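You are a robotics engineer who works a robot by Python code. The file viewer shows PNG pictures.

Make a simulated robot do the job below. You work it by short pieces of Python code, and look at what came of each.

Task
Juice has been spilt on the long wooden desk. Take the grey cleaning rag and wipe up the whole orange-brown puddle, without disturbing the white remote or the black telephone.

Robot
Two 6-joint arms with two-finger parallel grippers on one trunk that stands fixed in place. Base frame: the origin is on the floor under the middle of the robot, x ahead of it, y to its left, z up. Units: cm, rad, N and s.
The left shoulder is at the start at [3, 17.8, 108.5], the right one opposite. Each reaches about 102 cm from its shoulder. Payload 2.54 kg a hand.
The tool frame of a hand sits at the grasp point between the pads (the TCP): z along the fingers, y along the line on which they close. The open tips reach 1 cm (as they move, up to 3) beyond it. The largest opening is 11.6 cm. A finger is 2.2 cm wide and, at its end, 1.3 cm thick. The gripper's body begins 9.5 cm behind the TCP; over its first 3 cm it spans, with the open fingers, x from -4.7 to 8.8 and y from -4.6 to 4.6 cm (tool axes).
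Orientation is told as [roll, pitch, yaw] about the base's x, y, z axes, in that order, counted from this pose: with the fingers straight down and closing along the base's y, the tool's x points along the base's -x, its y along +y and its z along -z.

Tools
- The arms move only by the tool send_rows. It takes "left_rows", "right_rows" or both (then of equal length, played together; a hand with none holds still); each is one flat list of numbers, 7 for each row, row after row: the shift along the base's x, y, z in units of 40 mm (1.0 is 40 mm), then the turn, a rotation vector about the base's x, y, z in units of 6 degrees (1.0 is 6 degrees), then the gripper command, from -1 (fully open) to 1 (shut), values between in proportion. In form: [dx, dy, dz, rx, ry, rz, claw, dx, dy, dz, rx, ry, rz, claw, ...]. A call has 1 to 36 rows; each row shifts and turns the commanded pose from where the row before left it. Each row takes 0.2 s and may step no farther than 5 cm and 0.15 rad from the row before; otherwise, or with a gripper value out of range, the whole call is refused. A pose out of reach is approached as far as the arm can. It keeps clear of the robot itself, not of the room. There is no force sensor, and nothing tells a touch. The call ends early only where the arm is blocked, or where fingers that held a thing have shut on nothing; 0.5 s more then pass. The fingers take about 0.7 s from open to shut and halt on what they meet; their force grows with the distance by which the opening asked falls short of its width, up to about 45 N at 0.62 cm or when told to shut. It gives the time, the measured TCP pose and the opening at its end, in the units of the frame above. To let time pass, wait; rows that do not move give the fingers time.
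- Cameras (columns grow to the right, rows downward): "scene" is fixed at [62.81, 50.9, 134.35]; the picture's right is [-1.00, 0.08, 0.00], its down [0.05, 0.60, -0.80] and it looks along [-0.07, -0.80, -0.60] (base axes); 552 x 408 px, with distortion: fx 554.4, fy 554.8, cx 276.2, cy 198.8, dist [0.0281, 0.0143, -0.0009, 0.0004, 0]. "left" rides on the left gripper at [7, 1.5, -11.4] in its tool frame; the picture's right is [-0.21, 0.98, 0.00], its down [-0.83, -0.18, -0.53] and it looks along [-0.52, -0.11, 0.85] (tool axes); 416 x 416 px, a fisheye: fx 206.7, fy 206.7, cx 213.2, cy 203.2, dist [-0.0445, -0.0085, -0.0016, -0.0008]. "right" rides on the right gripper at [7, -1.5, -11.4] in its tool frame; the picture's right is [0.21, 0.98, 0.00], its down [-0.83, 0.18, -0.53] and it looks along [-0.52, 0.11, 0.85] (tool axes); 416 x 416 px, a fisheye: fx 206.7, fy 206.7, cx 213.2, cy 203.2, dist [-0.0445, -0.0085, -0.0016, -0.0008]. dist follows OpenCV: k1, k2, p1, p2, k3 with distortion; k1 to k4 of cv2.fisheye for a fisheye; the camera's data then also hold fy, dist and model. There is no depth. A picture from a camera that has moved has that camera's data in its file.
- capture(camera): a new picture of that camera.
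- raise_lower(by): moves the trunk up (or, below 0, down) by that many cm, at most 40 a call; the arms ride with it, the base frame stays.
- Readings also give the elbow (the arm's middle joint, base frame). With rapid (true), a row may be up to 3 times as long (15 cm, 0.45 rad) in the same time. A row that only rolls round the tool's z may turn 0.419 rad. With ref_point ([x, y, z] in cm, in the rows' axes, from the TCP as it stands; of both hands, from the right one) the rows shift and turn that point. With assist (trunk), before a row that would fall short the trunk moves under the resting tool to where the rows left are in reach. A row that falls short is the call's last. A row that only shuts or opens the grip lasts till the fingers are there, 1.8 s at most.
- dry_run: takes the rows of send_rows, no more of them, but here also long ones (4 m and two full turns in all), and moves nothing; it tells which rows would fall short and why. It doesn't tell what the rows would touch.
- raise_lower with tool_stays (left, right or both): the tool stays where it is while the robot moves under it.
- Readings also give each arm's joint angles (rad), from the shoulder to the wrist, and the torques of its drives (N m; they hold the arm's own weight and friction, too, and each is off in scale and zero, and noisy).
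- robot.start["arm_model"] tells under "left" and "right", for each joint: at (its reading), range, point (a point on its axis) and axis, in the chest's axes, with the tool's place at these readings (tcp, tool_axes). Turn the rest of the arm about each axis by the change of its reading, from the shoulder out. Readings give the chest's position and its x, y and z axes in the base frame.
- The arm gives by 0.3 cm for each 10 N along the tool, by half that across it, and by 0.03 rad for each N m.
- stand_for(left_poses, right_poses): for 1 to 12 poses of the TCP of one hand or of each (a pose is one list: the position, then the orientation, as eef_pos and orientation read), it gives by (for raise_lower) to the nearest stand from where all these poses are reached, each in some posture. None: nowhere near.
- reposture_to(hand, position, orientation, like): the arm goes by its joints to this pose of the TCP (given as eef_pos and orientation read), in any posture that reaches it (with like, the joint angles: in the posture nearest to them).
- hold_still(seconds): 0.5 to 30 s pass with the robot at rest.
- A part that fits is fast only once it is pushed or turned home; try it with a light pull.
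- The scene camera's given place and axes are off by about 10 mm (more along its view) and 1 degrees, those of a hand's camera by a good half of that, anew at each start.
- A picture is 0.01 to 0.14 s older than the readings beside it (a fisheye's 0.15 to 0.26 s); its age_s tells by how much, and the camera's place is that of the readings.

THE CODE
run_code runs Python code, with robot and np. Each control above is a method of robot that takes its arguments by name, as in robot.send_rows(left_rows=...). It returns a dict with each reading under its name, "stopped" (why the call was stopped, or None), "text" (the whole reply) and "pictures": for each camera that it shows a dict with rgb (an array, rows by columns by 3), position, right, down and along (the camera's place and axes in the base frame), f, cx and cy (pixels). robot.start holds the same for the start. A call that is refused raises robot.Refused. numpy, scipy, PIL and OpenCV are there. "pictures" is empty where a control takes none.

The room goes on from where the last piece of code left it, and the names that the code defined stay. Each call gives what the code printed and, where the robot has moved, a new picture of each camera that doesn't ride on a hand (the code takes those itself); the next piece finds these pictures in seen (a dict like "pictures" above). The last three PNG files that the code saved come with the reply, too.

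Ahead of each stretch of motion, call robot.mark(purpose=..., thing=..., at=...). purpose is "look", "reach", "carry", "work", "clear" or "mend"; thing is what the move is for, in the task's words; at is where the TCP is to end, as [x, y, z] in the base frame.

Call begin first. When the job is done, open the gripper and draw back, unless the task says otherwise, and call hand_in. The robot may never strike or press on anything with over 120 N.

Request:
begin()

```text
The code runs in /workdir/runs/start0.
clock: 0.0
left_eef_pos: [48.16, 16.66, 103.97]
left_orientation: [0.001, 0.002, 0.001]
left_grip_width: 11.6
left_joint angles: [-0.026, 0.164, 0.0, 2.039, 0.0, 1.569, 0.026]
left_joint torques: [0.17, -16.29, 0.37, -18.09, -0.18, -0.11, -0.03]
left_elbow: [8.69, 17.61, 143.49]
right_eef_pos: [43.89, -27.69, 98.53]
right_orientation: [0.001, 0.002, 0.0]
right_grip_width: 11.6
right_joint angles: [0.241, 0.175, 0.0, 2.236, 0.0, 1.569, -0.241]
right_joint torques: [-0.75, -14.72, -0.21, -11.25, -0.02, 0.05, -0.05]
right_elbow: [8.93, -19.35, 143.44]
trunk travel left (down, up): [-13.3, 40.7]
chest position: [0.32, -0.16, 108.52]
chest axes: [[1.0, -0.0002, -0.0023], [0.0002, 1.0, 0.0003], [0.0023, -0.0003, 1.0]]
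at 0 s; pictures: scene
```

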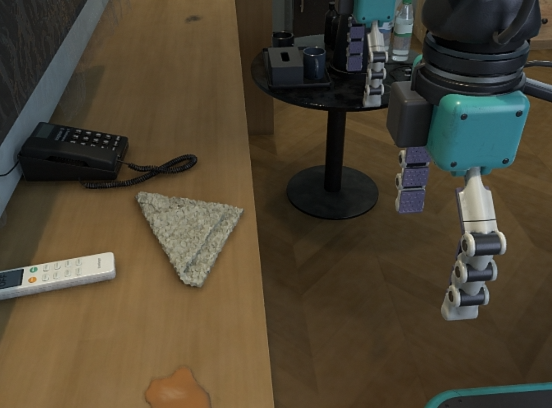

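```python
from PIL import Image
import cv2
print(robot.start.keys())
print(robot.start['text'])
print(robot.start['arm_model'])
P={}
for c in ['scene','left','right']:
    r=robot.capture(camera=c)
    p=r['pictures'][c]; P[c]=p
    print(c,{k:v for k,v in p.items() if k!='rgb'})
    im=Image.fromarray(p['rgb']); im=im.resize((im.width*2,im.height*2),Image.LANCZOS); im.save(f'{c}0.png')
```

```text
dict_keys(['stopped', 'text', 'clock', 'left_eef_pos', 'left_orientation', 'left_grip_width', 'left_joint angles', 'left_joint torques', 'left_elbow', 'right_eef_pos', 'right_orientation', 'right_grip_width', 'right_joint angles', 'right_joint torques', 'right_elbow', 'trunk travel left (down, up)', 'chest position', 'chest axes', 'pictures', 'arm_model'])
clock: 0.0
left_eef_pos: [48.16, 16.66, 103.97]
left_orientation: [0.001, 0.002, 0.001]
left_grip_width: 11.6
left_joint angles: [-0.026, 0.164, 0.0, 2.039, 0.0, 1.569, 0.026]
left_joint torques: [0.17, -16.29, 0.37, -18.09, -0.18, -0.11, -0.03]
left_elbow: [8.69, 17.61, 143.49]
right_eef_pos: [43.89, -27.69, 98.53]
right_orientation: [0.001, 0.002, 0.0]
right_grip_width: 11.6
right_joint angles: [0.241, 0.175, 0.0, 2.236, 0.0, 1.569, -0.241]
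right_joint torques: [-0.75, -14.72, -0.21, -11.25, -0.02, 0.05, -0.05]
right_elbow: [8.93, -19.35, 143.44]
trunk travel left (down, up): [-13.3, 40.7]
chest position: [0.32, -0.16, 108.52]
chest axes: [[1.0, -0.0002, -0.0023], [0.0002, 1.0, 0.0003], [0.0023, -0.0003, 1.0]]
{'left': {'at': [-0.02566, 0.16441, 0.0, 2.03802, 0.0, 1.5694, 0.02548], 'range': [[-2.25147, 2.25147], [-0.90757, 1.46608], [0.0, 0.0], [0.48869, 2.9147], [-2.86234, 2.86234], [-2.00713, 2.00713], [-3.00197, 3.00197]], 'point': [[2.79, 17.84, -16.24], [2.75, 17.84, 0.13], [4.46, 17.8, 10.6], [8.45, 17.7, 35.03], [37.62, 16.95, 20.4], [47.62, 16.7, 20.42], [47.64, 16.69, 13.92]], 'axis': [[-0.0023, 0.0003, 1.0], [0.0, 0.0, 0.0], [0.0, 0.0, 0.0], [0.0, 0.0, 0.0], [-0.9997, 0.0256, -0.0023], [0.0256, 0.9997, -0.0001], [-0.0037, 0.0002, 1.0]], 'slides': [False, False, False, False, False, False, False], 'tcp': [47.71, 16.69, -4.08], 'tool_axes': [[-1.0, 0.0002, -0.0037], [0.0002, 1.0, -0.0002], [0.0037, -0.0002, -1.0]]}, 'right': {'at': [0.24033, 0.17418, 0.0, 2.23594, 0.00017, 1.56957, -0.23998], 'range': [[-2.25147, 2.25147], [-0.90757, 1.46608], [0.0, 0.0], [0.48869, 2.9147], [-2.86234, 2.86234], [-2.00713, 2.00713], [-3.00197, 3.00197]], 'point': [[2.79, -17.79, -16.23], [2.75, -17.78, 0.14], [4.51, -18.22, 10.59], [8.62, -19.23, 34.98], [33.61, -25.35, 14.9], [43.32, -27.73, 14.92], [43.34, -27.73, 8.42]], 'axis': [[0.0023, -0.0003, -1.0], [0.0, 0.0, 0.0], [0.0, 0.0, 0.0], [0.0, 0.0, 0.0], [0.9713, -0.238, 0.0023], [0.238, 0.9713, 0.0005], [0.0036, -0.0004, -1.0]], 'slides': [False, False, False, False, False, False, False], 'tcp': [43.41, -27.74, -9.58], 'tool_axes': [[-1.0, 0.0002, -0.0036], [0.0002, 1.0, -0.0004], [0.0036, -0.0004, -1.0]]}}
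scene {'position': array([ 62.81,  50.9 , 134.35]), 'right': array([-0.9966,  0.082 ,  0.    ]), 'down': array([ 0.0492,  0.598 , -0.8   ]), 'along': array([-0.0656, -0.7973, -0.6001]), 'f': 554.4, 'cx': 276.2, 'cy': 198.8, 'fy': 554.8, 'dist': array([ 0.0281,  0.0143, -0.0009,  0.0004,  0.    ]), 'model': 'radial', 'age_s': 0.064}
left {'position': array([ 41.22,  18.07, 115.28]), 'right': array([ 0.2152,  0.9765, -0.0012]), 'down': array([ 0.8264, -0.1815,  0.5331]), 'along': array([ 0.5203, -0.1158, -0.8461]), 'f': 206.7, 'cx': 213.2, 'cy': 203.2, 'fy': 206.7, 'dist': array([-0.0445, -0.0085, -0.0016, -0.0008]), 'model': 'fisheye', 'age_s': 0.215}
right {'position': array([ 36.75, -29.43, 109.94]), 'right': array([-0.2144,  0.9768,  0.002 ]), 'down': array([0.827 , 0.1804, 0.5325]), 'along': array([ 0.5197,  0.1158, -0.8464]), 'f': 206.7, 'cx': 213.2, 'cy': 203.2, 'fy': 206.7, 'dist': array([-0.0445, -0.0085, -0.0016, -0.0008]), 'model': 'fisheye', 'age_s': 0.247}
at 0 s; pictures: scene0.png, left0.png, right0.png
```

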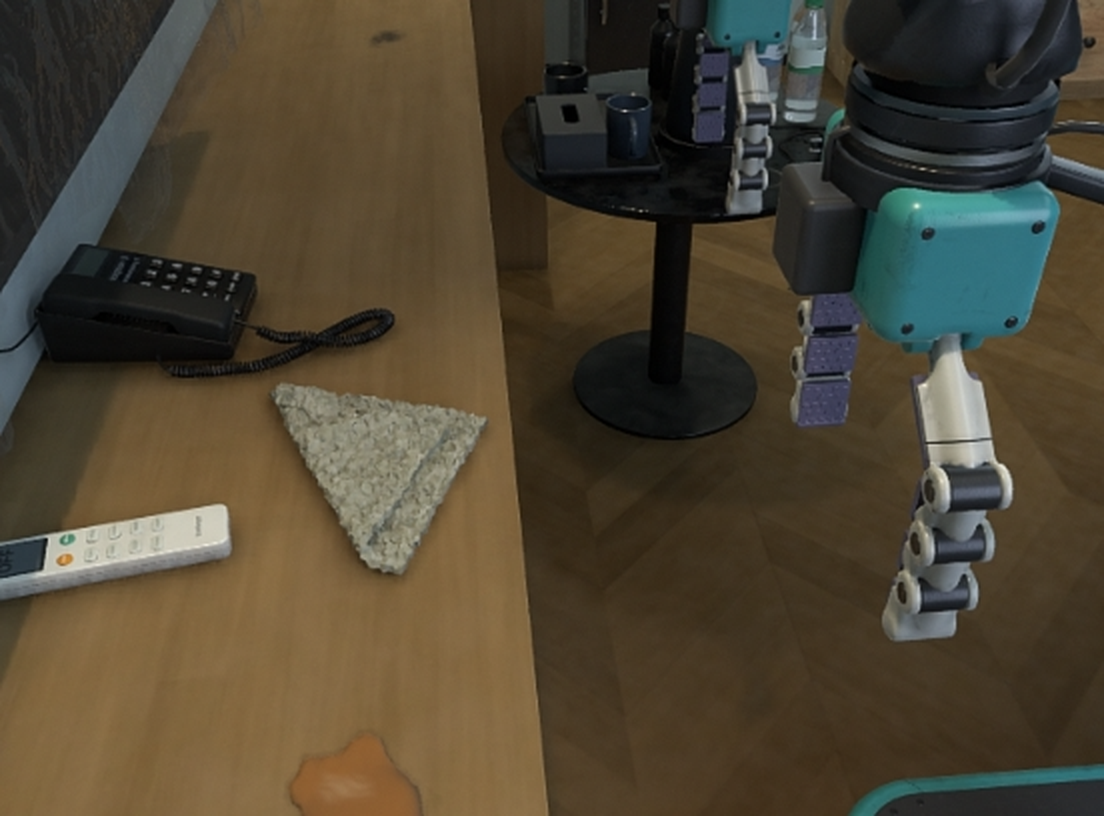

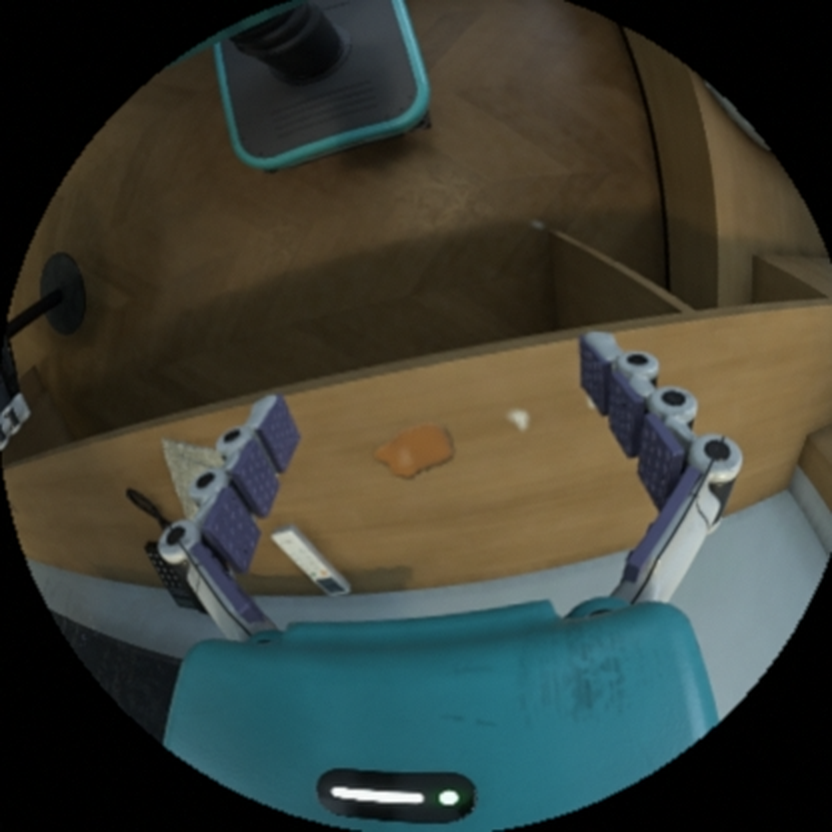

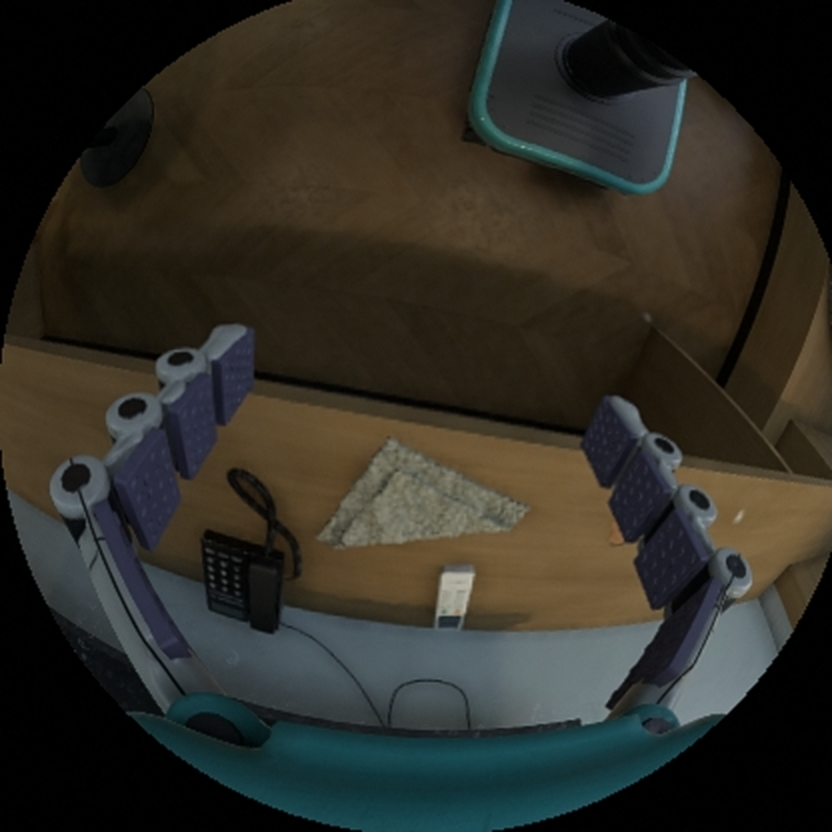

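```python
def ray(p,u,v):
    K=np.array([[p['f'],0,p['cx']],[0,p['fy'],p['cy']],[0,0,1.]])
    pt=np.array([[[u,v]]],float)
    if p['model']=='fisheye': n=cv2.fisheye.undistortPoints(pt,K,np.array(p['dist'],float))[0,0]
    else: n=cv2.undistortPoints(pt,K,np.array(p['dist'],float))[0,0]
    d=n[0]*p['right']+n[1]*p['down']+p['along']
    return np.array(p['position'],float),d/np.linalg.norm(d)
def onz(p,u,v,z):
    o,d=ray(p,u,v); return o+d*(z-o[2])/d[2]
def proj(p,X):
    X=np.atleast_2d(np.array(X,float))-p['position']
    c=np.stack([X@p['right'],X@p['down'],X@p['along']],1)
    K=np.array([[p['f'],0,p['cx']],[0,p['fy'],p['cy']],[0,0,1.]])
    if p['model']=='fisheye': u=cv2.fisheye.projectPoints(c[:,None],np.zeros(3),np.zeros(3),K,np.array(p['dist'],float))[0]
    else: u=cv2.projectPoints(c,np.zeros(3),np.zeros(3),K,np.array(p['dist'],float))[0]
    return u.reshape(-1,2)
def tri(obs):
    A=np.zeros((3,3));b=np.zeros(3);R=[ray(*o) for o in obs]
    for o,d in R:
        M=np.eye(3)-np.outer(d,d);A+=M;b+=M@o
    X=np.linalg.solve(A,b)
    return X.round(2),[round(float(np.linalg.norm(np.cross(X-o,d))),2) for o,d in R]
from PIL import ImageDraw
def crop(p,box,s,name,grid=10,gain=1.0,pts=None):
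    a=np.clip(p['rgb']*gain,0,255).astype(np.uint8)
    im=Image.fromarray(a).crop(box); im=im.resize((im.width*s,im.height*s),Image.BICUBIC)
    d=ImageDraw.Draw(im)
    for u in range((box[0]+grid-1)//grid*grid,box[2],grid):
        x=(u-box[0]+.5)*s; d.line([(x,0),(x,6)],fill='yellow'); d.text((x+2,6),str(u),fill='yellow')
        for v in range((box[1]+grid-1)//grid*grid,box[3],grid):
            y=(v-box[1]+.5)*s; d.ellipse([x-1,y-1,x+1,y+1],fill='cyan')
    for v in range((box[1]+grid-1)//grid*grid,box[3],grid):
        y=(v-box[1]+.5)*s; d.text((2,y-5),str(v),fill='yellow')
    if pts is not None:
        for u,v in pts:
            x=(u-box[0]+.5)*s;y=(v-box[1]+.5)*s; d.ellipse([x-3,y-3,x+3,y+3],outline='red')
    im.save(name)
crop(P['scene'],(70,170,270,310),5,'a.png')
crop(P['right'],(140,200,280,325),7,'b.png',gain=1.4)
crop(P['left'],(70,180,310,310),5,'c.png',gain=1.2)
```

```text
at 0 s; pictures: a.png, b.png, c.png
```

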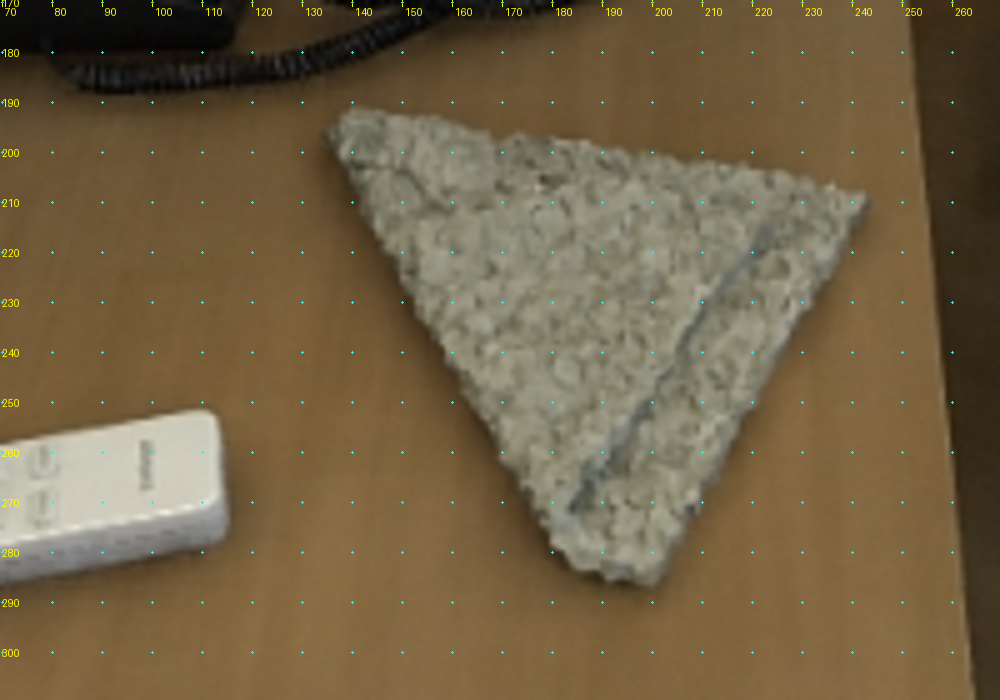

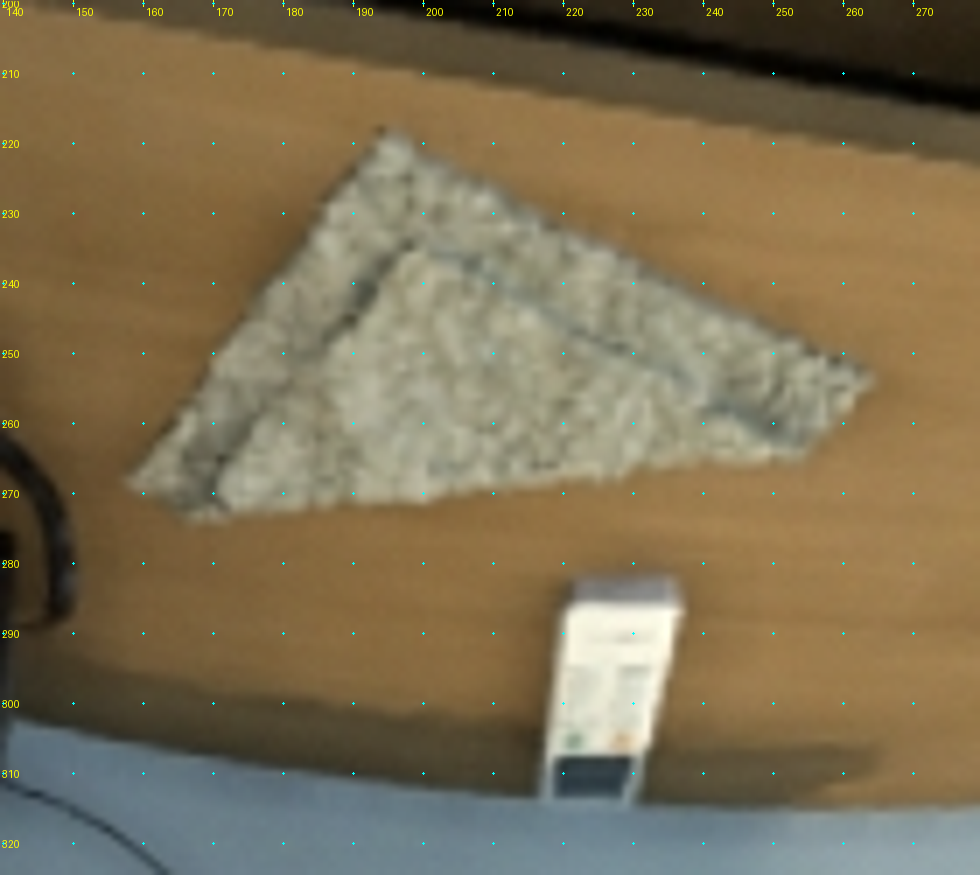

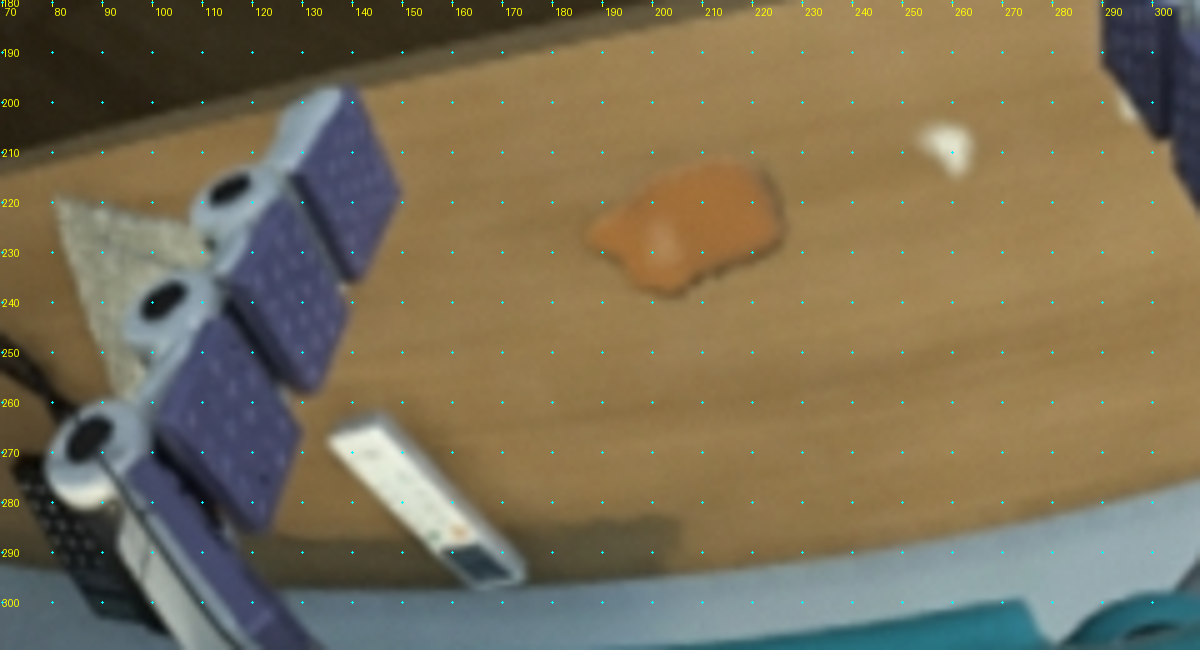

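```python
S,L,R=P['scene'],P['left'],P['right']
print('rag corner near',tri([(S,243.5,209),(R,194.5,218),(L,80.5,219)]),tri([(R,194.5,218),(L,80.5,219)]),tri([(S,243.5,209),(R,194.5,218)]))
print('rag corner left',tri([(S,201,286.5),(R,264.5,253.5)]))
print('rag fold left',tri([(S,184,282),(R,254,265)]))
print('rag right',tri([(S,139,191.5),(R,157.5,268.5)]))
print('remote green',tri([(S,33.5,269.5),(R,221.5,305.3),(L,156.5,287)]))
print('remote orange',tri([(S,32.5,280),(R,228.6,305.3),(L,161.3,286)]),tri([(R,228.6,305.3),(L,161.3,286)]))
print('puddle tip',tri([(S,184,366.5),(L,187,227)]))
print('puddle lobe',tri([(S,145.5,394),(L,202.5,238.5)]))
print('white',tri([(R,369.5,258),(L,259,208.5)]))
def ortho(p,z,xr=(50,110),yr=(-60,60),s=10,gain=1.2):
    xs=np.arange(xr[1],xr[0],-1/s);ys=np.arange(yr[1],yr[0],-1/s)
    X,Y=np.meshgrid(xs,ys,indexing='ij')
    u=proj(p,np.stack([X.ravel(),Y.ravel(),np.full(X.size,z)],1)).astype(np.float32)
    im=cv2.remap(p['rgb'],u[:,0].reshape(X.shape),u[:,1].reshape(X.shape),cv2.INTER_CUBIC)
    im=Image.fromarray(np.clip(im*gain,0,255).astype(np.uint8));d=ImageDraw.Draw(im)
    for x in range(int(np.ceil(xr[0]/5)*5),xr[1],5):
        d.text((2,(xr[1]-x)*s-5),str(x),fill='yellow')
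        for y in range(int(np.ceil(yr[0]/5)*5),yr[1],5):
            a,b=(yr[1]-y)*s,(xr[1]-x)*s;d.ellipse([a-1,b-1,a+1,b+1],fill='cyan')
    for y in range(int(np.ceil(yr[0]/5)*5),yr[1],5): d.text(((yr[1]-y)*s-5,2),str(y),fill='yellow')
    return im
for n,p in zip('abc',(S,L,R)): ortho(p,75).save(n+'.png')
```

```text
rag corner near (array([ 62.88, -27.37,  74.18]), [0.83, 0.42, 0.48]) (array([ 63.38, -27.67,  74.12]), [0.07, 0.07]) (array([ 62.68, -27.42,  74.01]), [0.61, 0.61])
rag corner left (array([69.71, -8.55, 74.44]), [0.64, 0.64])
rag fold left (array([72.78, -9.92, 75.01]), [1.4, 1.4])
rag right (array([ 81.83, -34.64,  74.1 ]), [0.83, 0.83])
remote green (array([ 94.77, -13.59,  75.72]), [0.89, 0.66, 0.33])
remote orange (array([ 94.28, -11.38,  75.76]), [0.94, 0.66, 0.44]) (array([ 94.03, -11.64,  76.37]), [0.25, 0.25])
puddle tip (array([71.4 ,  5.  , 74.22]), [0.75, 0.75])
puddle lobe (array([76.17,  8.  , 73.74]), [1.03, 1.03])
white (array([63.45, 22.07, 82.27]), [0.97, 0.97])
at 0 s; pictures: a.png, b.png, c.png
```

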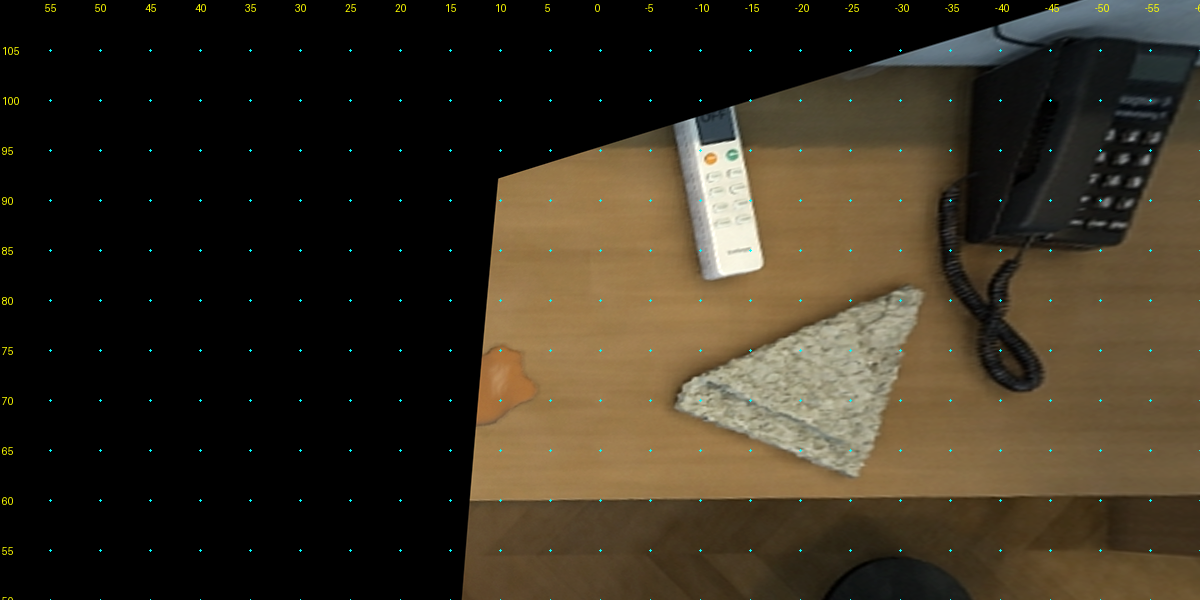

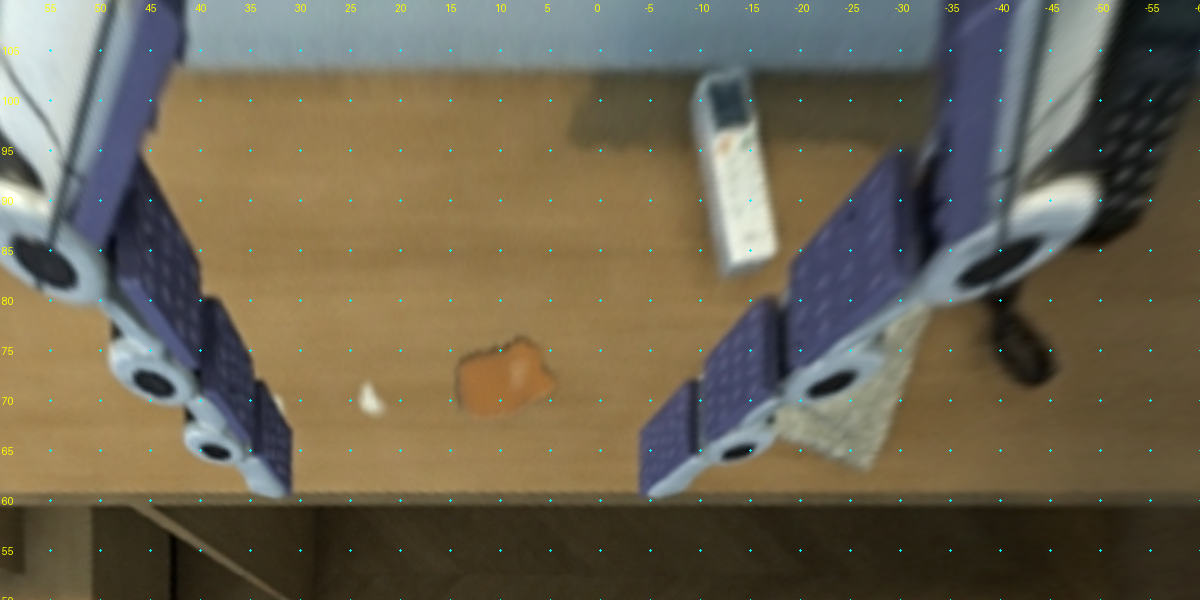

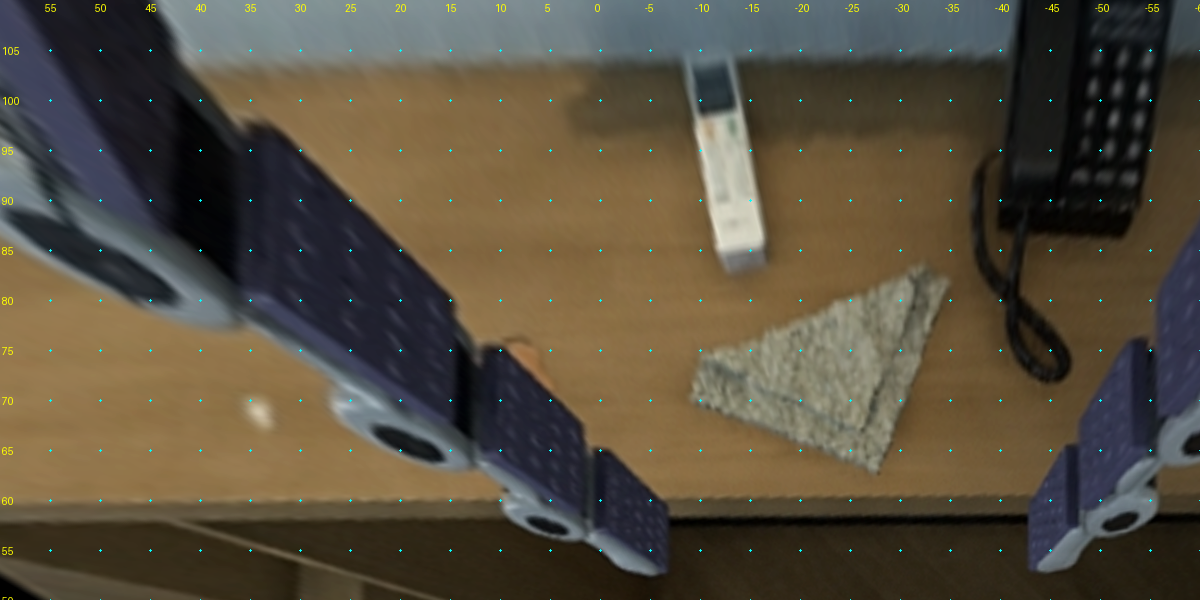

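```python
crop(S,(370,130,530,330),5,'a.png',gain=1.2)
crop(S,(330,0,410,120),8,'b.png',gain=1.4)
crop(R,(10,140,400,380),3,'c.png',gain=1.5,grid=20)
for pitch in (0,-0.17,-0.3):
    for pos in ([73,-22,76],[72,9,76],[76,15,76],[72,0,90]):
        r=robot.stand_for(right_poses=[pos+[0,pitch,0]])
        print(pitch,pos,r['text'])
```

```text
0 [73, -22, 76] by: 0.0
0 [72, 9, 76] by: None
0 [76, 15, 76] by: None
0 [72, 0, 90] by: 0.0
-0.17 [73, -22, 76] by: 0.0
-0.17 [72, 9, 76] by: 0.0
-0.17 [76, 15, 76] by: None
-0.17 [72, 0, 90] by: 0.0
-0.3 [73, -22, 76] by: -10.0
-0.3 [72, 9, 76] by: 0.0
-0.3 [76, 15, 76] by: -10.0
-0.3 [72, 0, 90] by: 0.0
at 0 s; pictures: scene, a.png, b.png, c.png
```

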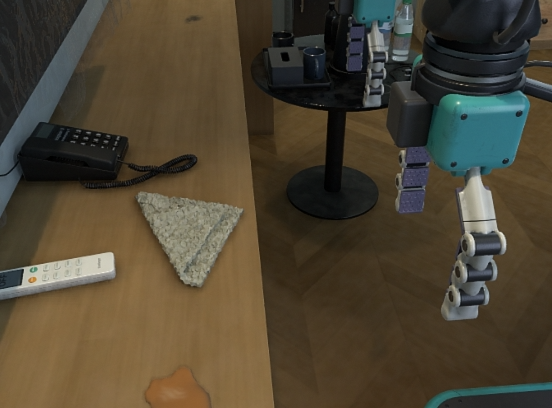

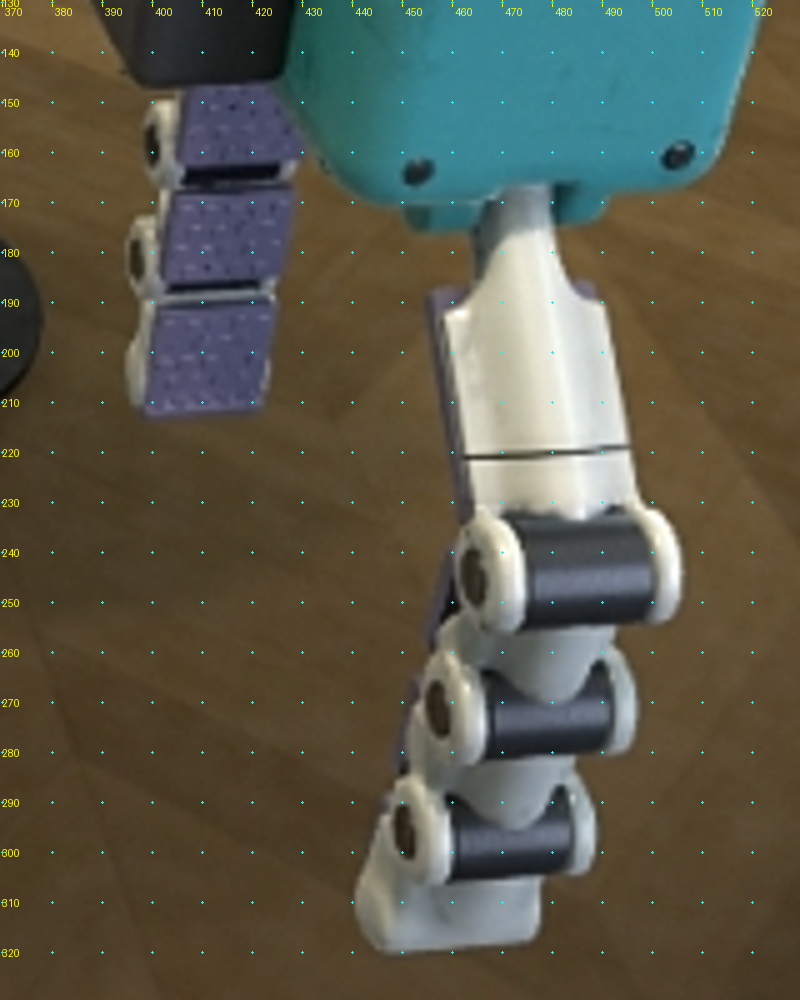

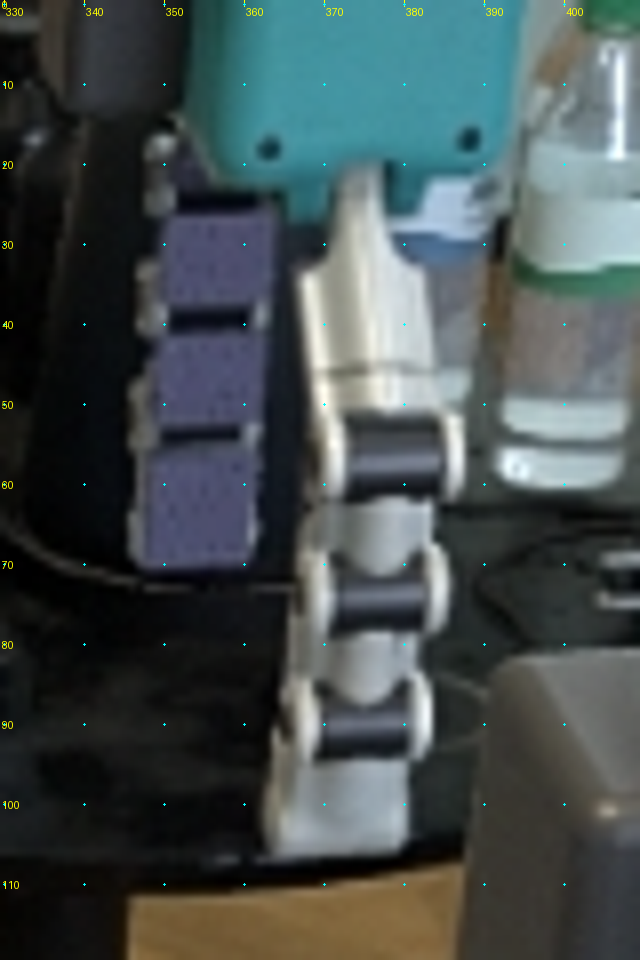

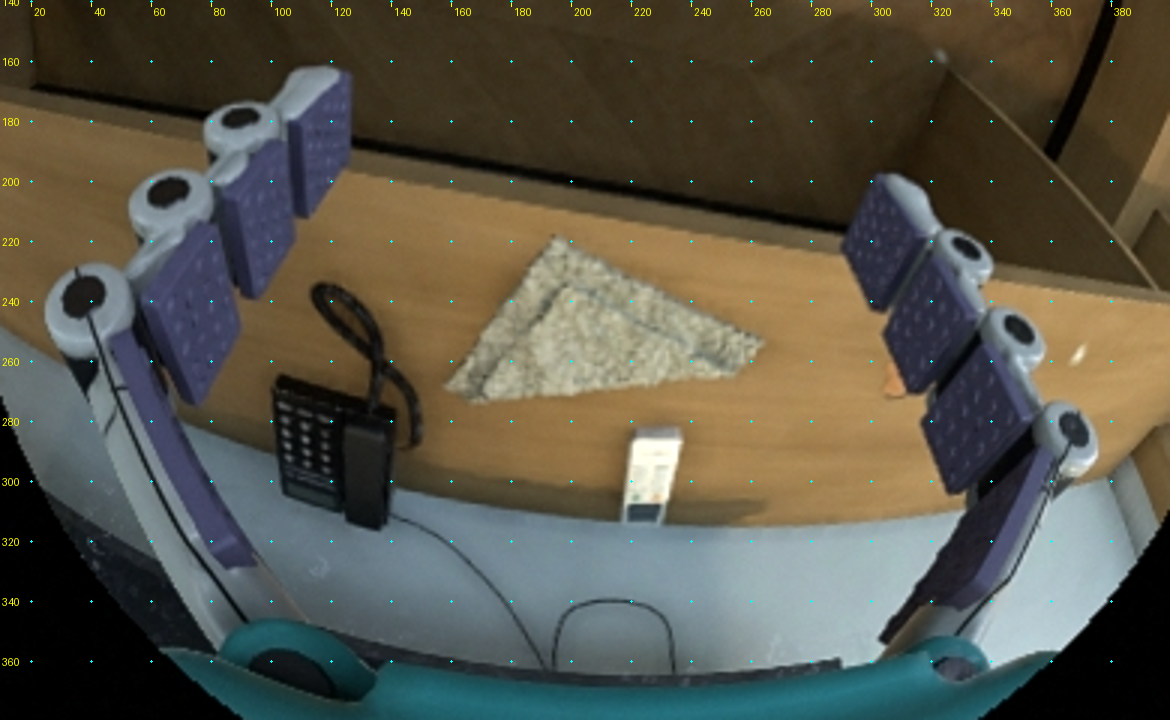

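```python
from scipy.spatial.transform import Rotation as Ro
R0=np.diag([-1.,1,-1])
def Rm(rpy): return Ro.from_euler('xyz',rpy).as_matrix()@R0
st=robot.start
def tool_cam(p,pos,rpy):
    M=Rm(rpy);q=dict(p)
    q['position']=M.T@(p['position']-np.array(pos))
    for k in('right','down','along'):q[k]=M.T@p[k]
    return q
T=tool_cam(R,st['right_eef_pos'],st['right_orientation'])
print({k:T[k] for k in ('position','right','down','along')})
def onax(p,u,v,ax,val):
    o,d=ray(p,u,v); return (o+d*(val-o[ax])/d[ax]).round(2)
for u,v,y,x in[(126,163.5,-5.8,1.1),(126.5,193,-5.8,-1.1),(302.5,197.5,5.8,1.1),(289.5,221,5.8,-1.1)]:
    print(onax(T,u,v,1,y),onax(T,u,v,0,x))
for u,v in [(37.5,238),(366.5,282),(106,365),(321,365),(65.5,203),(89.5,179),(349,249),(331,222)]:
    print(onax(T,u,v,0,1.2))
def mkrows(p0,M0,way):
    # way: list of (pos, rpy or matrix, claw, n)
    rows=[];p=np.array(p0,float);M=M0
    for pos,rpy,cl,n in way:
        M1=Rm(rpy) if np.shape(rpy)==(3,) else rpy
        rv=Ro.from_matrix(M1@M.T).as_rotvec()/n/np.radians(6);d=(np.array(pos,float)-p)/n/4
        cl=np.broadcast_to(cl,(n,))
        for i in range(n): rows+=[*d,*rv,cl[i]]
        p=np.array(pos,float);M=M1
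    return [float(x) for x in rows]
for pitch in(-0.15,-0.25,-0.35,-0.45):
    o=[0,pitch,0.3]
    rows=mkrows(st['right_eef_pos'],Rm(st['right_orientation']),[([70,-23,85],o,0,1),([73,-22,76],o,0,1),([72,-22,92],o,0,1),([71,0,90],o,0,1),([71,0,76.5],o,0,1),([71,10,76.5],o,0,1),([71,17,76.5],o,0,1),([76,17,76.5],o,0,1),([76,17,90],o,0,1)])
    print(pitch,robot.dry_run(right_rows=rows)['text'])
```

```text
{'position': array([  7.1628057 ,  -1.72860343, -11.39743149]), 'right': array([ 2.14403571e-01,  9.76801083e-01, -5.94395663e-04]), 'down': array([-0.82593335,  0.18093406, -0.53397227]), 'along': array([-0.52139176,  0.11495458,  0.84547429])}
[ 2.28 -5.8  -0.93] [ 1.1  -6.78  1.59]
[ 0.18 -5.8  -0.77] [-1.1  -6.55  1.18]
[1.87 5.8  0.08] [1.1  6.9  1.75]
[-0.36  5.8   0.29] [-1.1   6.54  1.44]
[ 1.2  -8.1  -7.12]
[ 1.2   8.22 -6.92]
[  1.2   -3.36 -10.84]
[  1.2    3.31 -10.71]
[ 1.2  -8.13 -4.33]
[ 1.2  -8.09 -1.58]
[ 1.2   8.27 -4.14]
[ 1.2   8.17 -1.33]
-0.15 right hand would fall short: row 7, 8 (row 7: the arm would meet the other arm; short by 2.1 cm and 0.0 rad; another posture of the arm reaches the last pose; with assist the robot looks for a place from which the rows are in reach)
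-0.25 right hand would fall short: row 7, 9 (row 7: the arm would meet the other arm; short by 2.5 cm and 0.0 rad; another posture of the arm reaches the last pose; with assist the robot looks for a place from which the rows are in reach)
-0.35 right hand would fall short: row 7, 8, 9 (row 7: the arm would meet the other arm; short by 2.7 cm and 0.0 rad; another posture of the arm reaches the last pose; with assist the robot looks for a place from which the rows are in reach)
-0.45 right hand would fall short: row 7, 8, 9 (row 7: the arm would meet the other arm; short by 3.0 cm and 0.0 rad; another posture of the arm reaches the last pose; with assist the robot looks for a place from which the rows are in reach)
at 0 s; pictures: scene
```

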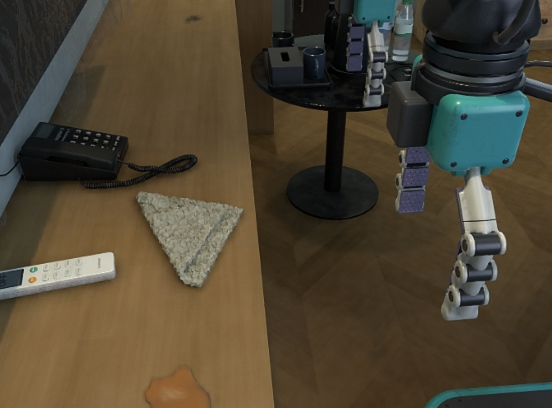

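```python
TL=tool_cam(L,st['left_eef_pos'],st['left_orientation'])
print({k:TL[k] for k in ('position','right','down','along')})
crop(L,(70,150,390,330),4,'c.png',gain=1.3,grid=10)
for u,v,y,x in[(140,197,-5.8,1.1),(150,218,-5.8,-1.1),(290,169,5.8,1.1),(290,193,5.8,-1.1)]:
    print(onax(TL,u,v,1,y),onax(TL,u,v,0,x))
SL=tool_cam(S,st['left_eef_pos'],st['left_orientation'])
for u,v,y in[(398.5,213,-5.8),(422,211.5,-5.8),(446,320,7.1),(477,317,7.1)]: print('sceneL',onax(SL,u,v,1,y))
SR=tool_cam(S,st['right_eef_pos'],st['right_orientation'])
for u,v,y in[(347,70.5,-5.8),(361,70.5,-5.8),(364,106.5,7.1),(380,106,7.1)]: print('sceneR',onax(SR,u,v,1,y))
```

```text
{'position': array([  6.96119264,   1.42823468, -11.29467763]), 'right': array([-0.21617836,  0.97628306,  0.00174393]), 'down': array([-0.82515024, -0.18179147, -0.53493343]), 'along': array([-0.5218751 , -0.11716524,  0.8449412 ])}
[ 0.64 -5.8   1.82] [ 1.1  -5.27  0.86]
[-1.47 -5.8   1.9 ] [-1.1  -5.48  1.31]
[0.29 5.8  2.29] [1.1  5.27 0.64]
[-1.97  5.8   2.55] [-1.1   5.37  1.2 ]
sceneL [ 0.23 -5.8   2.14]
sceneL [ 2.48 -5.8   2.11]
sceneL [0.5  7.1  2.35]
sceneL [2.88 7.1  2.23]
sceneR [-0.32 -5.8   2.1 ]
sceneR [ 2.01 -5.8   2.2 ]
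sceneR [-0.21  7.1   1.99]
sceneR [2.15 7.1  2.02]
at 0 s; pictures: c.png
```

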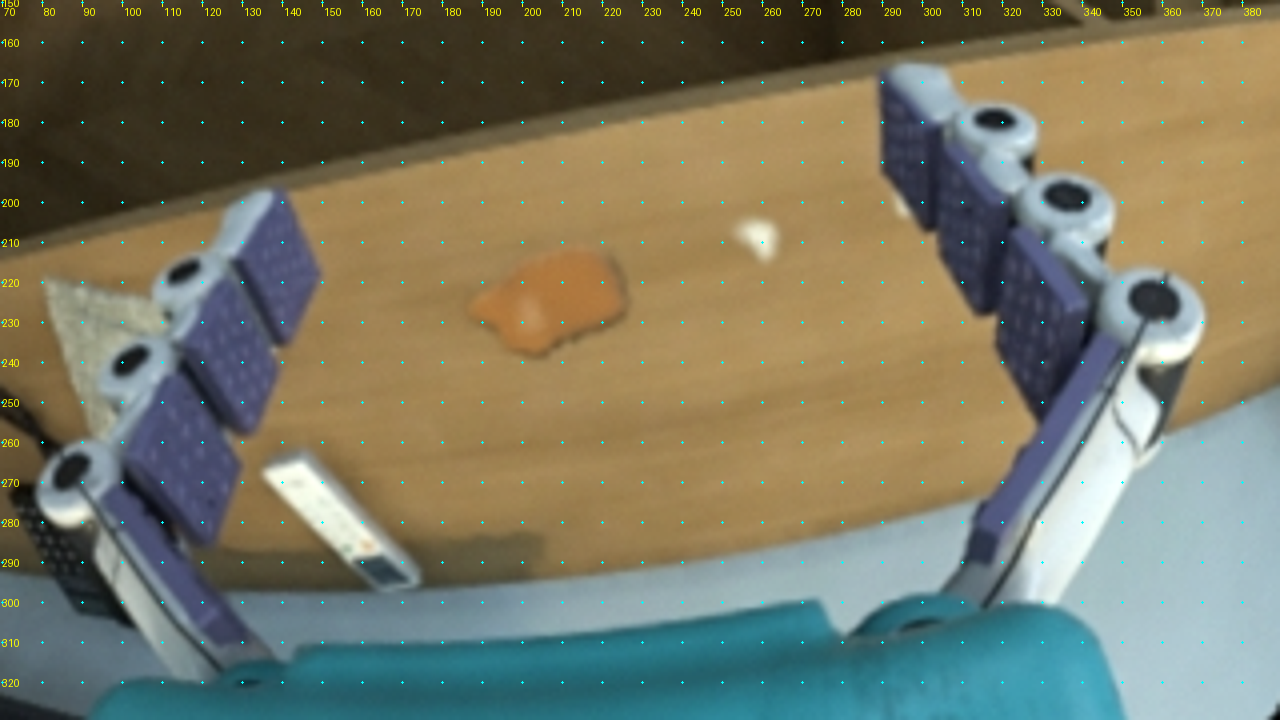

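```python
from scipy.optimize import least_squares
def adj(p,x):
    A=np.stack([p['right'],p['down'],p['along']],1);q=dict(p)
    q['position']=p['position']+A@x[:3];B=A@Ro.from_rotvec(x[3:6]).as_matrix()
    q['right'],q['down'],q['along']=B.T;return q
def W(r,h,pt): return np.array(r[h+'_eef_pos'])+Rm(r[h+'_orientation'])@np.array(pt,float)
ci={'s':0,'l':1,'r':2}
known=[('r',R,(126,163.5),W(st,'right',(1.1,-5.8,1)),2),('r',R,(126.5,193),W(st,'right',(-1.1,-5.8,1)),2),('r',R,(302.5,197.5),W(st,'right',(1.1,5.8,1)),2),('r',R,(289.5,221),W(st,'right',(-1.1,5.8,1)),2),
('l',L,(139,197),W(st,'left',(1.1,-5.8,1)),2),('l',L,(150,218),W(st,'left',(-1.1,-5.8,1)),2),('l',L,(289.5,167.5),W(st,'left',(1.1,5.8,1)),2),('l',L,(290,192.5),W(st,'left',(-1.1,5.8,1)),2),
('s',S,(398.5,213),W(st,'left',(-1.1,-5.8,1)),2),('s',S,(422,211.5),W(st,'left',(1.1,-5.8,1)),2),('s',S,(347,70.5),W(st,'right',(-1.1,-5.8,1)),1.5),('s',S,(361,70.5),W(st,'right',(1.1,-5.8,1)),1.5)]
pts={'near':[('s',S,(243.5,209)),('r',R,(194.5,218)),('l',L,(80.5,219))],'left':[('s',S,(201,286.5)),('r',R,(264.5,253.5))],'right':[('s',S,(139,191.5)),('r',R,(157.5,268.5))],
'green':[('s',S,(33.5,269.5)),('r',R,(221.5,305.3)),('l',L,(156.5,287))],'orange':[('s',S,(32.5,280)),('r',R,(228.6,305.3)),('l',L,(161.3,286))],
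'ptip':[('s',S,(184,366.5)),('l',L,(187,227))],'plobe':[('s',S,(145.5,394)),('l',L,(202.5,238.5))]}
def bundle():
    names=list(pts);X0=np.concatenate([tri([(p,*uv) for c,p,uv in pts[n]])[0] for n in names])
    sig=np.array([[.8,.8,1.5,.015,.015,.015],[.45,.45,1,.008,.008,.008],[.45,.45,1,.008,.008,.008]])
    def f(x):
        C=x[:18].reshape(3,6);X=x[18:].reshape(-1,3);res=list((C/sig).ravel())
        for c,p,uv,Xw,s in known: res+=list((proj(adj(p,C[ci[c]]),Xw)[0]-uv)/s)
        for n,Xw in zip(names,X):
            for c,p,uv in pts[n]: res+=list((proj(adj(p,C[ci[c]]),Xw)[0]-uv)/1.0)
        return np.array(res)
    s=least_squares(f,np.r_[np.zeros(18),X0]);cov=np.linalg.inv(s.jac.T@s.jac);sd=np.sqrt(np.diag(cov))[18:].reshape(-1,3)
    C=s.x[:18].reshape(3,6);print(C.round(3),'cost',s.cost)
    for n,X,e in zip(names,s.x[18:].reshape(-1,3),sd):print(n,X.round(2),e.round(2))
    return C
C=bundle()
for lp in([46,26,104],[45,30,104]):
  for pitch in(-0.2,-0.28):
    o=[0,pitch,0.39];v=[0,0,0.39]
    way=[([72.5,-23,84],v,0,1),([73,-23,76],v,0,1),([72,-22,90],v,0,1),([71,0,90],o,0,1),([71,0,76.5],o,0,1),([71,10,76.5],o,0,1),([69,18,76.5],o,0,1),([77,18,76.5],o,0,1),([74,15,92],o,0,1)]
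    rows=mkrows(st['right_eef_pos'],Rm(st['right_orientation']),way)
    lr=mkrows(st['left_eef_pos'],Rm(st['left_orientation']),[(lp,[0,0,-0.3],-1,1)]*len(way))
    print(lp,pitch,robot.dry_run(right_rows=rows,left_rows=lr)['text'])
```

```text
[[-9.350e-01 -3.700e-01  1.185e+00  1.000e-02  2.000e-03  7.000e-03]
 [ 3.000e-02  1.320e-01 -1.113e+00  4.000e-03 -0.000e+00 -1.000e-03]
 [ 6.600e-02  8.900e-02  1.449e+00 -6.000e-03 -2.000e-03  2.000e-03]] cost 5.902350831666459
near [ 62.84 -27.59  75.15] [0.27 0.28 0.37]
left [69.89 -9.44 75.15] [0.33 0.3  0.39]
right [ 81.63 -34.67  75.15] [0.44 0.43 0.47]
green [ 94.67 -14.1   76.35] [0.59 0.39 0.5 ]
orange [ 94.25 -11.9   76.32] [0.58 0.38 0.49]
ptip [71.72  4.36 74.89] [0.41 0.37 0.65]
plobe [76.32  7.56 74.49] [0.48 0.36 0.68]
[46, 26, 104] -0.2 right hand would fall short: row 8 (row 8: joint 2 at its end (1 is at the shoulder); short by 1.6 cm and 0.0 rad; another posture of the arm reaches the last pose; with assist the robot looks for a place from which the rows are in reach)
[46, 26, 104] -0.28 every row is in reach
[45, 30, 104] -0.2 right hand would fall short: row 8 (row 8: joint 2 at its end (1 is at the shoulder); short by 1.6 cm and 0.0 rad; another posture of the arm reaches the last pose; with assist the robot looks for a place from which the rows are in reach)
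[45, 30, 104] -0.28 every row is in reach
at 0 s; pictures: scene
```

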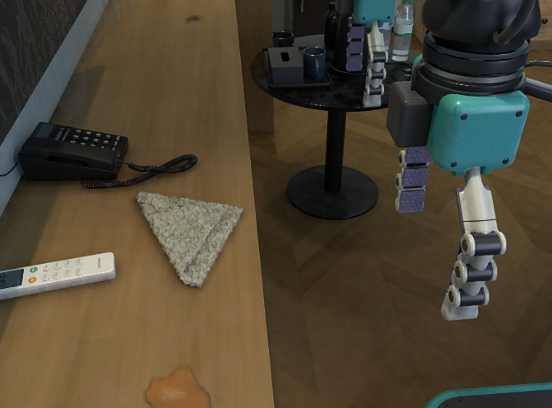

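```python
from scipy.spatial.transform import Slerp
from scipy.interpolate import CubicSpline, PchipInterpolator
cmd={h:(np.array(st[h+'_eef_pos'],float),Rm(st[h+'_orientation'])) for h in('left','right')}
claw=lambda w:1-2*w/11.6
def path(h,way,n,ease=True):
    # way: list of (pos,rpy); smooth path through them, n samples
    p0,M0=cmd[h]
    Q=np.array([np.r_[p0,Ro.from_matrix(M0@R0.T).as_euler('xyz')]]+[np.r_[p,o] for p,o in way])
    s=np.r_[0,np.cumsum(np.linalg.norm(np.diff(Q*[1,1,1,10,10,10],axis=0),axis=1)+1e-6)];s/=s[-1]
    t=np.arange(1,n+1)/n
    if ease:
        v=np.minimum(1,np.minimum(np.arange(1,n+1),np.arange(n,0,-1))/3.);t=np.cumsum(v)/v.sum()
    return PchipInterpolator(s,Q)(t)
def torows(h,Q,cl):
    p,M=cmd[h];rows=[];cl=np.broadcast_to(cl,(len(Q),))
    for q,c in zip(Q,cl):
        M1=Rm(q[3:]);rows+=[*((q[:3]-p)/4),*(Ro.from_matrix(M1@M.T).as_rotvec()/np.radians(6)),c];p,M=q[:3],M1
    return [float(x) for x in rows],(np.array(p),M)
def go(**kw):
    a={};new={}
    for h,(Q,cl) in kw.items(): a[h+'_rows'],new[h]=torows(h,Q,cl)
    r=robot.send_rows(**a);cmd.update(new);print(r['stopped']);print(r['text']);return r
def cap(c): return robot.capture(camera=c)['pictures'][c]
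V=[0,0,0.39]
robot.mark(purpose='reach',thing='grey cleaning rag',at=[72.6,-23,83])
n=11
r1=go(right=(path('right',[([66,-24,90],[0,0,0.32]),([72.6,-23,83],V)],n),np.linspace(-1,claw(8.5),n)),left=(path('left',[([46,27,104],[0,0,-0.3])],n),-1))
S1,L1,R1=cap('scene'),cap('left'),cap('right')
crop(R1,(0,60,416,380),3,'a.png',grid=20,gain=1.2);crop(S1,(100,90,280,300),5,'b.png');crop(L1,(40,120,340,340),4,'c.png',grid=20)
```

```text
None
clock: 3.6
left_eef_pos: [45.77, 27.03, 104.12]
left_orientation: [-0.005, 0.002, -0.296]
left_grip_width: 11.6
left_joint angles: [0.215, 0.126, 0.0, 2.039, 0.003, 1.571, -0.511]
left_joint torques: [-0.05, -15.71, 0.55, -17.79, -0.14, -0.16, -0.05]
left_elbow: [7.34, 18.69, 143.5]
right_eef_pos: [72.37, -23.14, 83.08]
right_orientation: [-0.001, 0.001, 0.386]
right_grip_width: 8.49
right_joint angles: [0.077, 1.091, 0.0, 2.114, -0.002, 1.567, -0.464]
right_joint torques: [-0.78, -31.47, -0.05, -12.11, 0.01, 0.0, -0.06]
right_elbow: [34.16, -20.16, 124.85]
left joints allow a turn about the tool's z of: [2.443, -3.491]
right joints allow a turn about the tool's z of: [3.491, -2.443]
trunk travel left (down, up): [-13.3, 40.7]
chest position: [0.37, -0.04, 108.5]
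chest axes: [[1.0, 0.0, -0.0032], [0.0, 1.0, -0.0001], [0.0032, 0.0001, 1.0]]
at 4 s; pictures: scene, a.png, b.png, c.png
```

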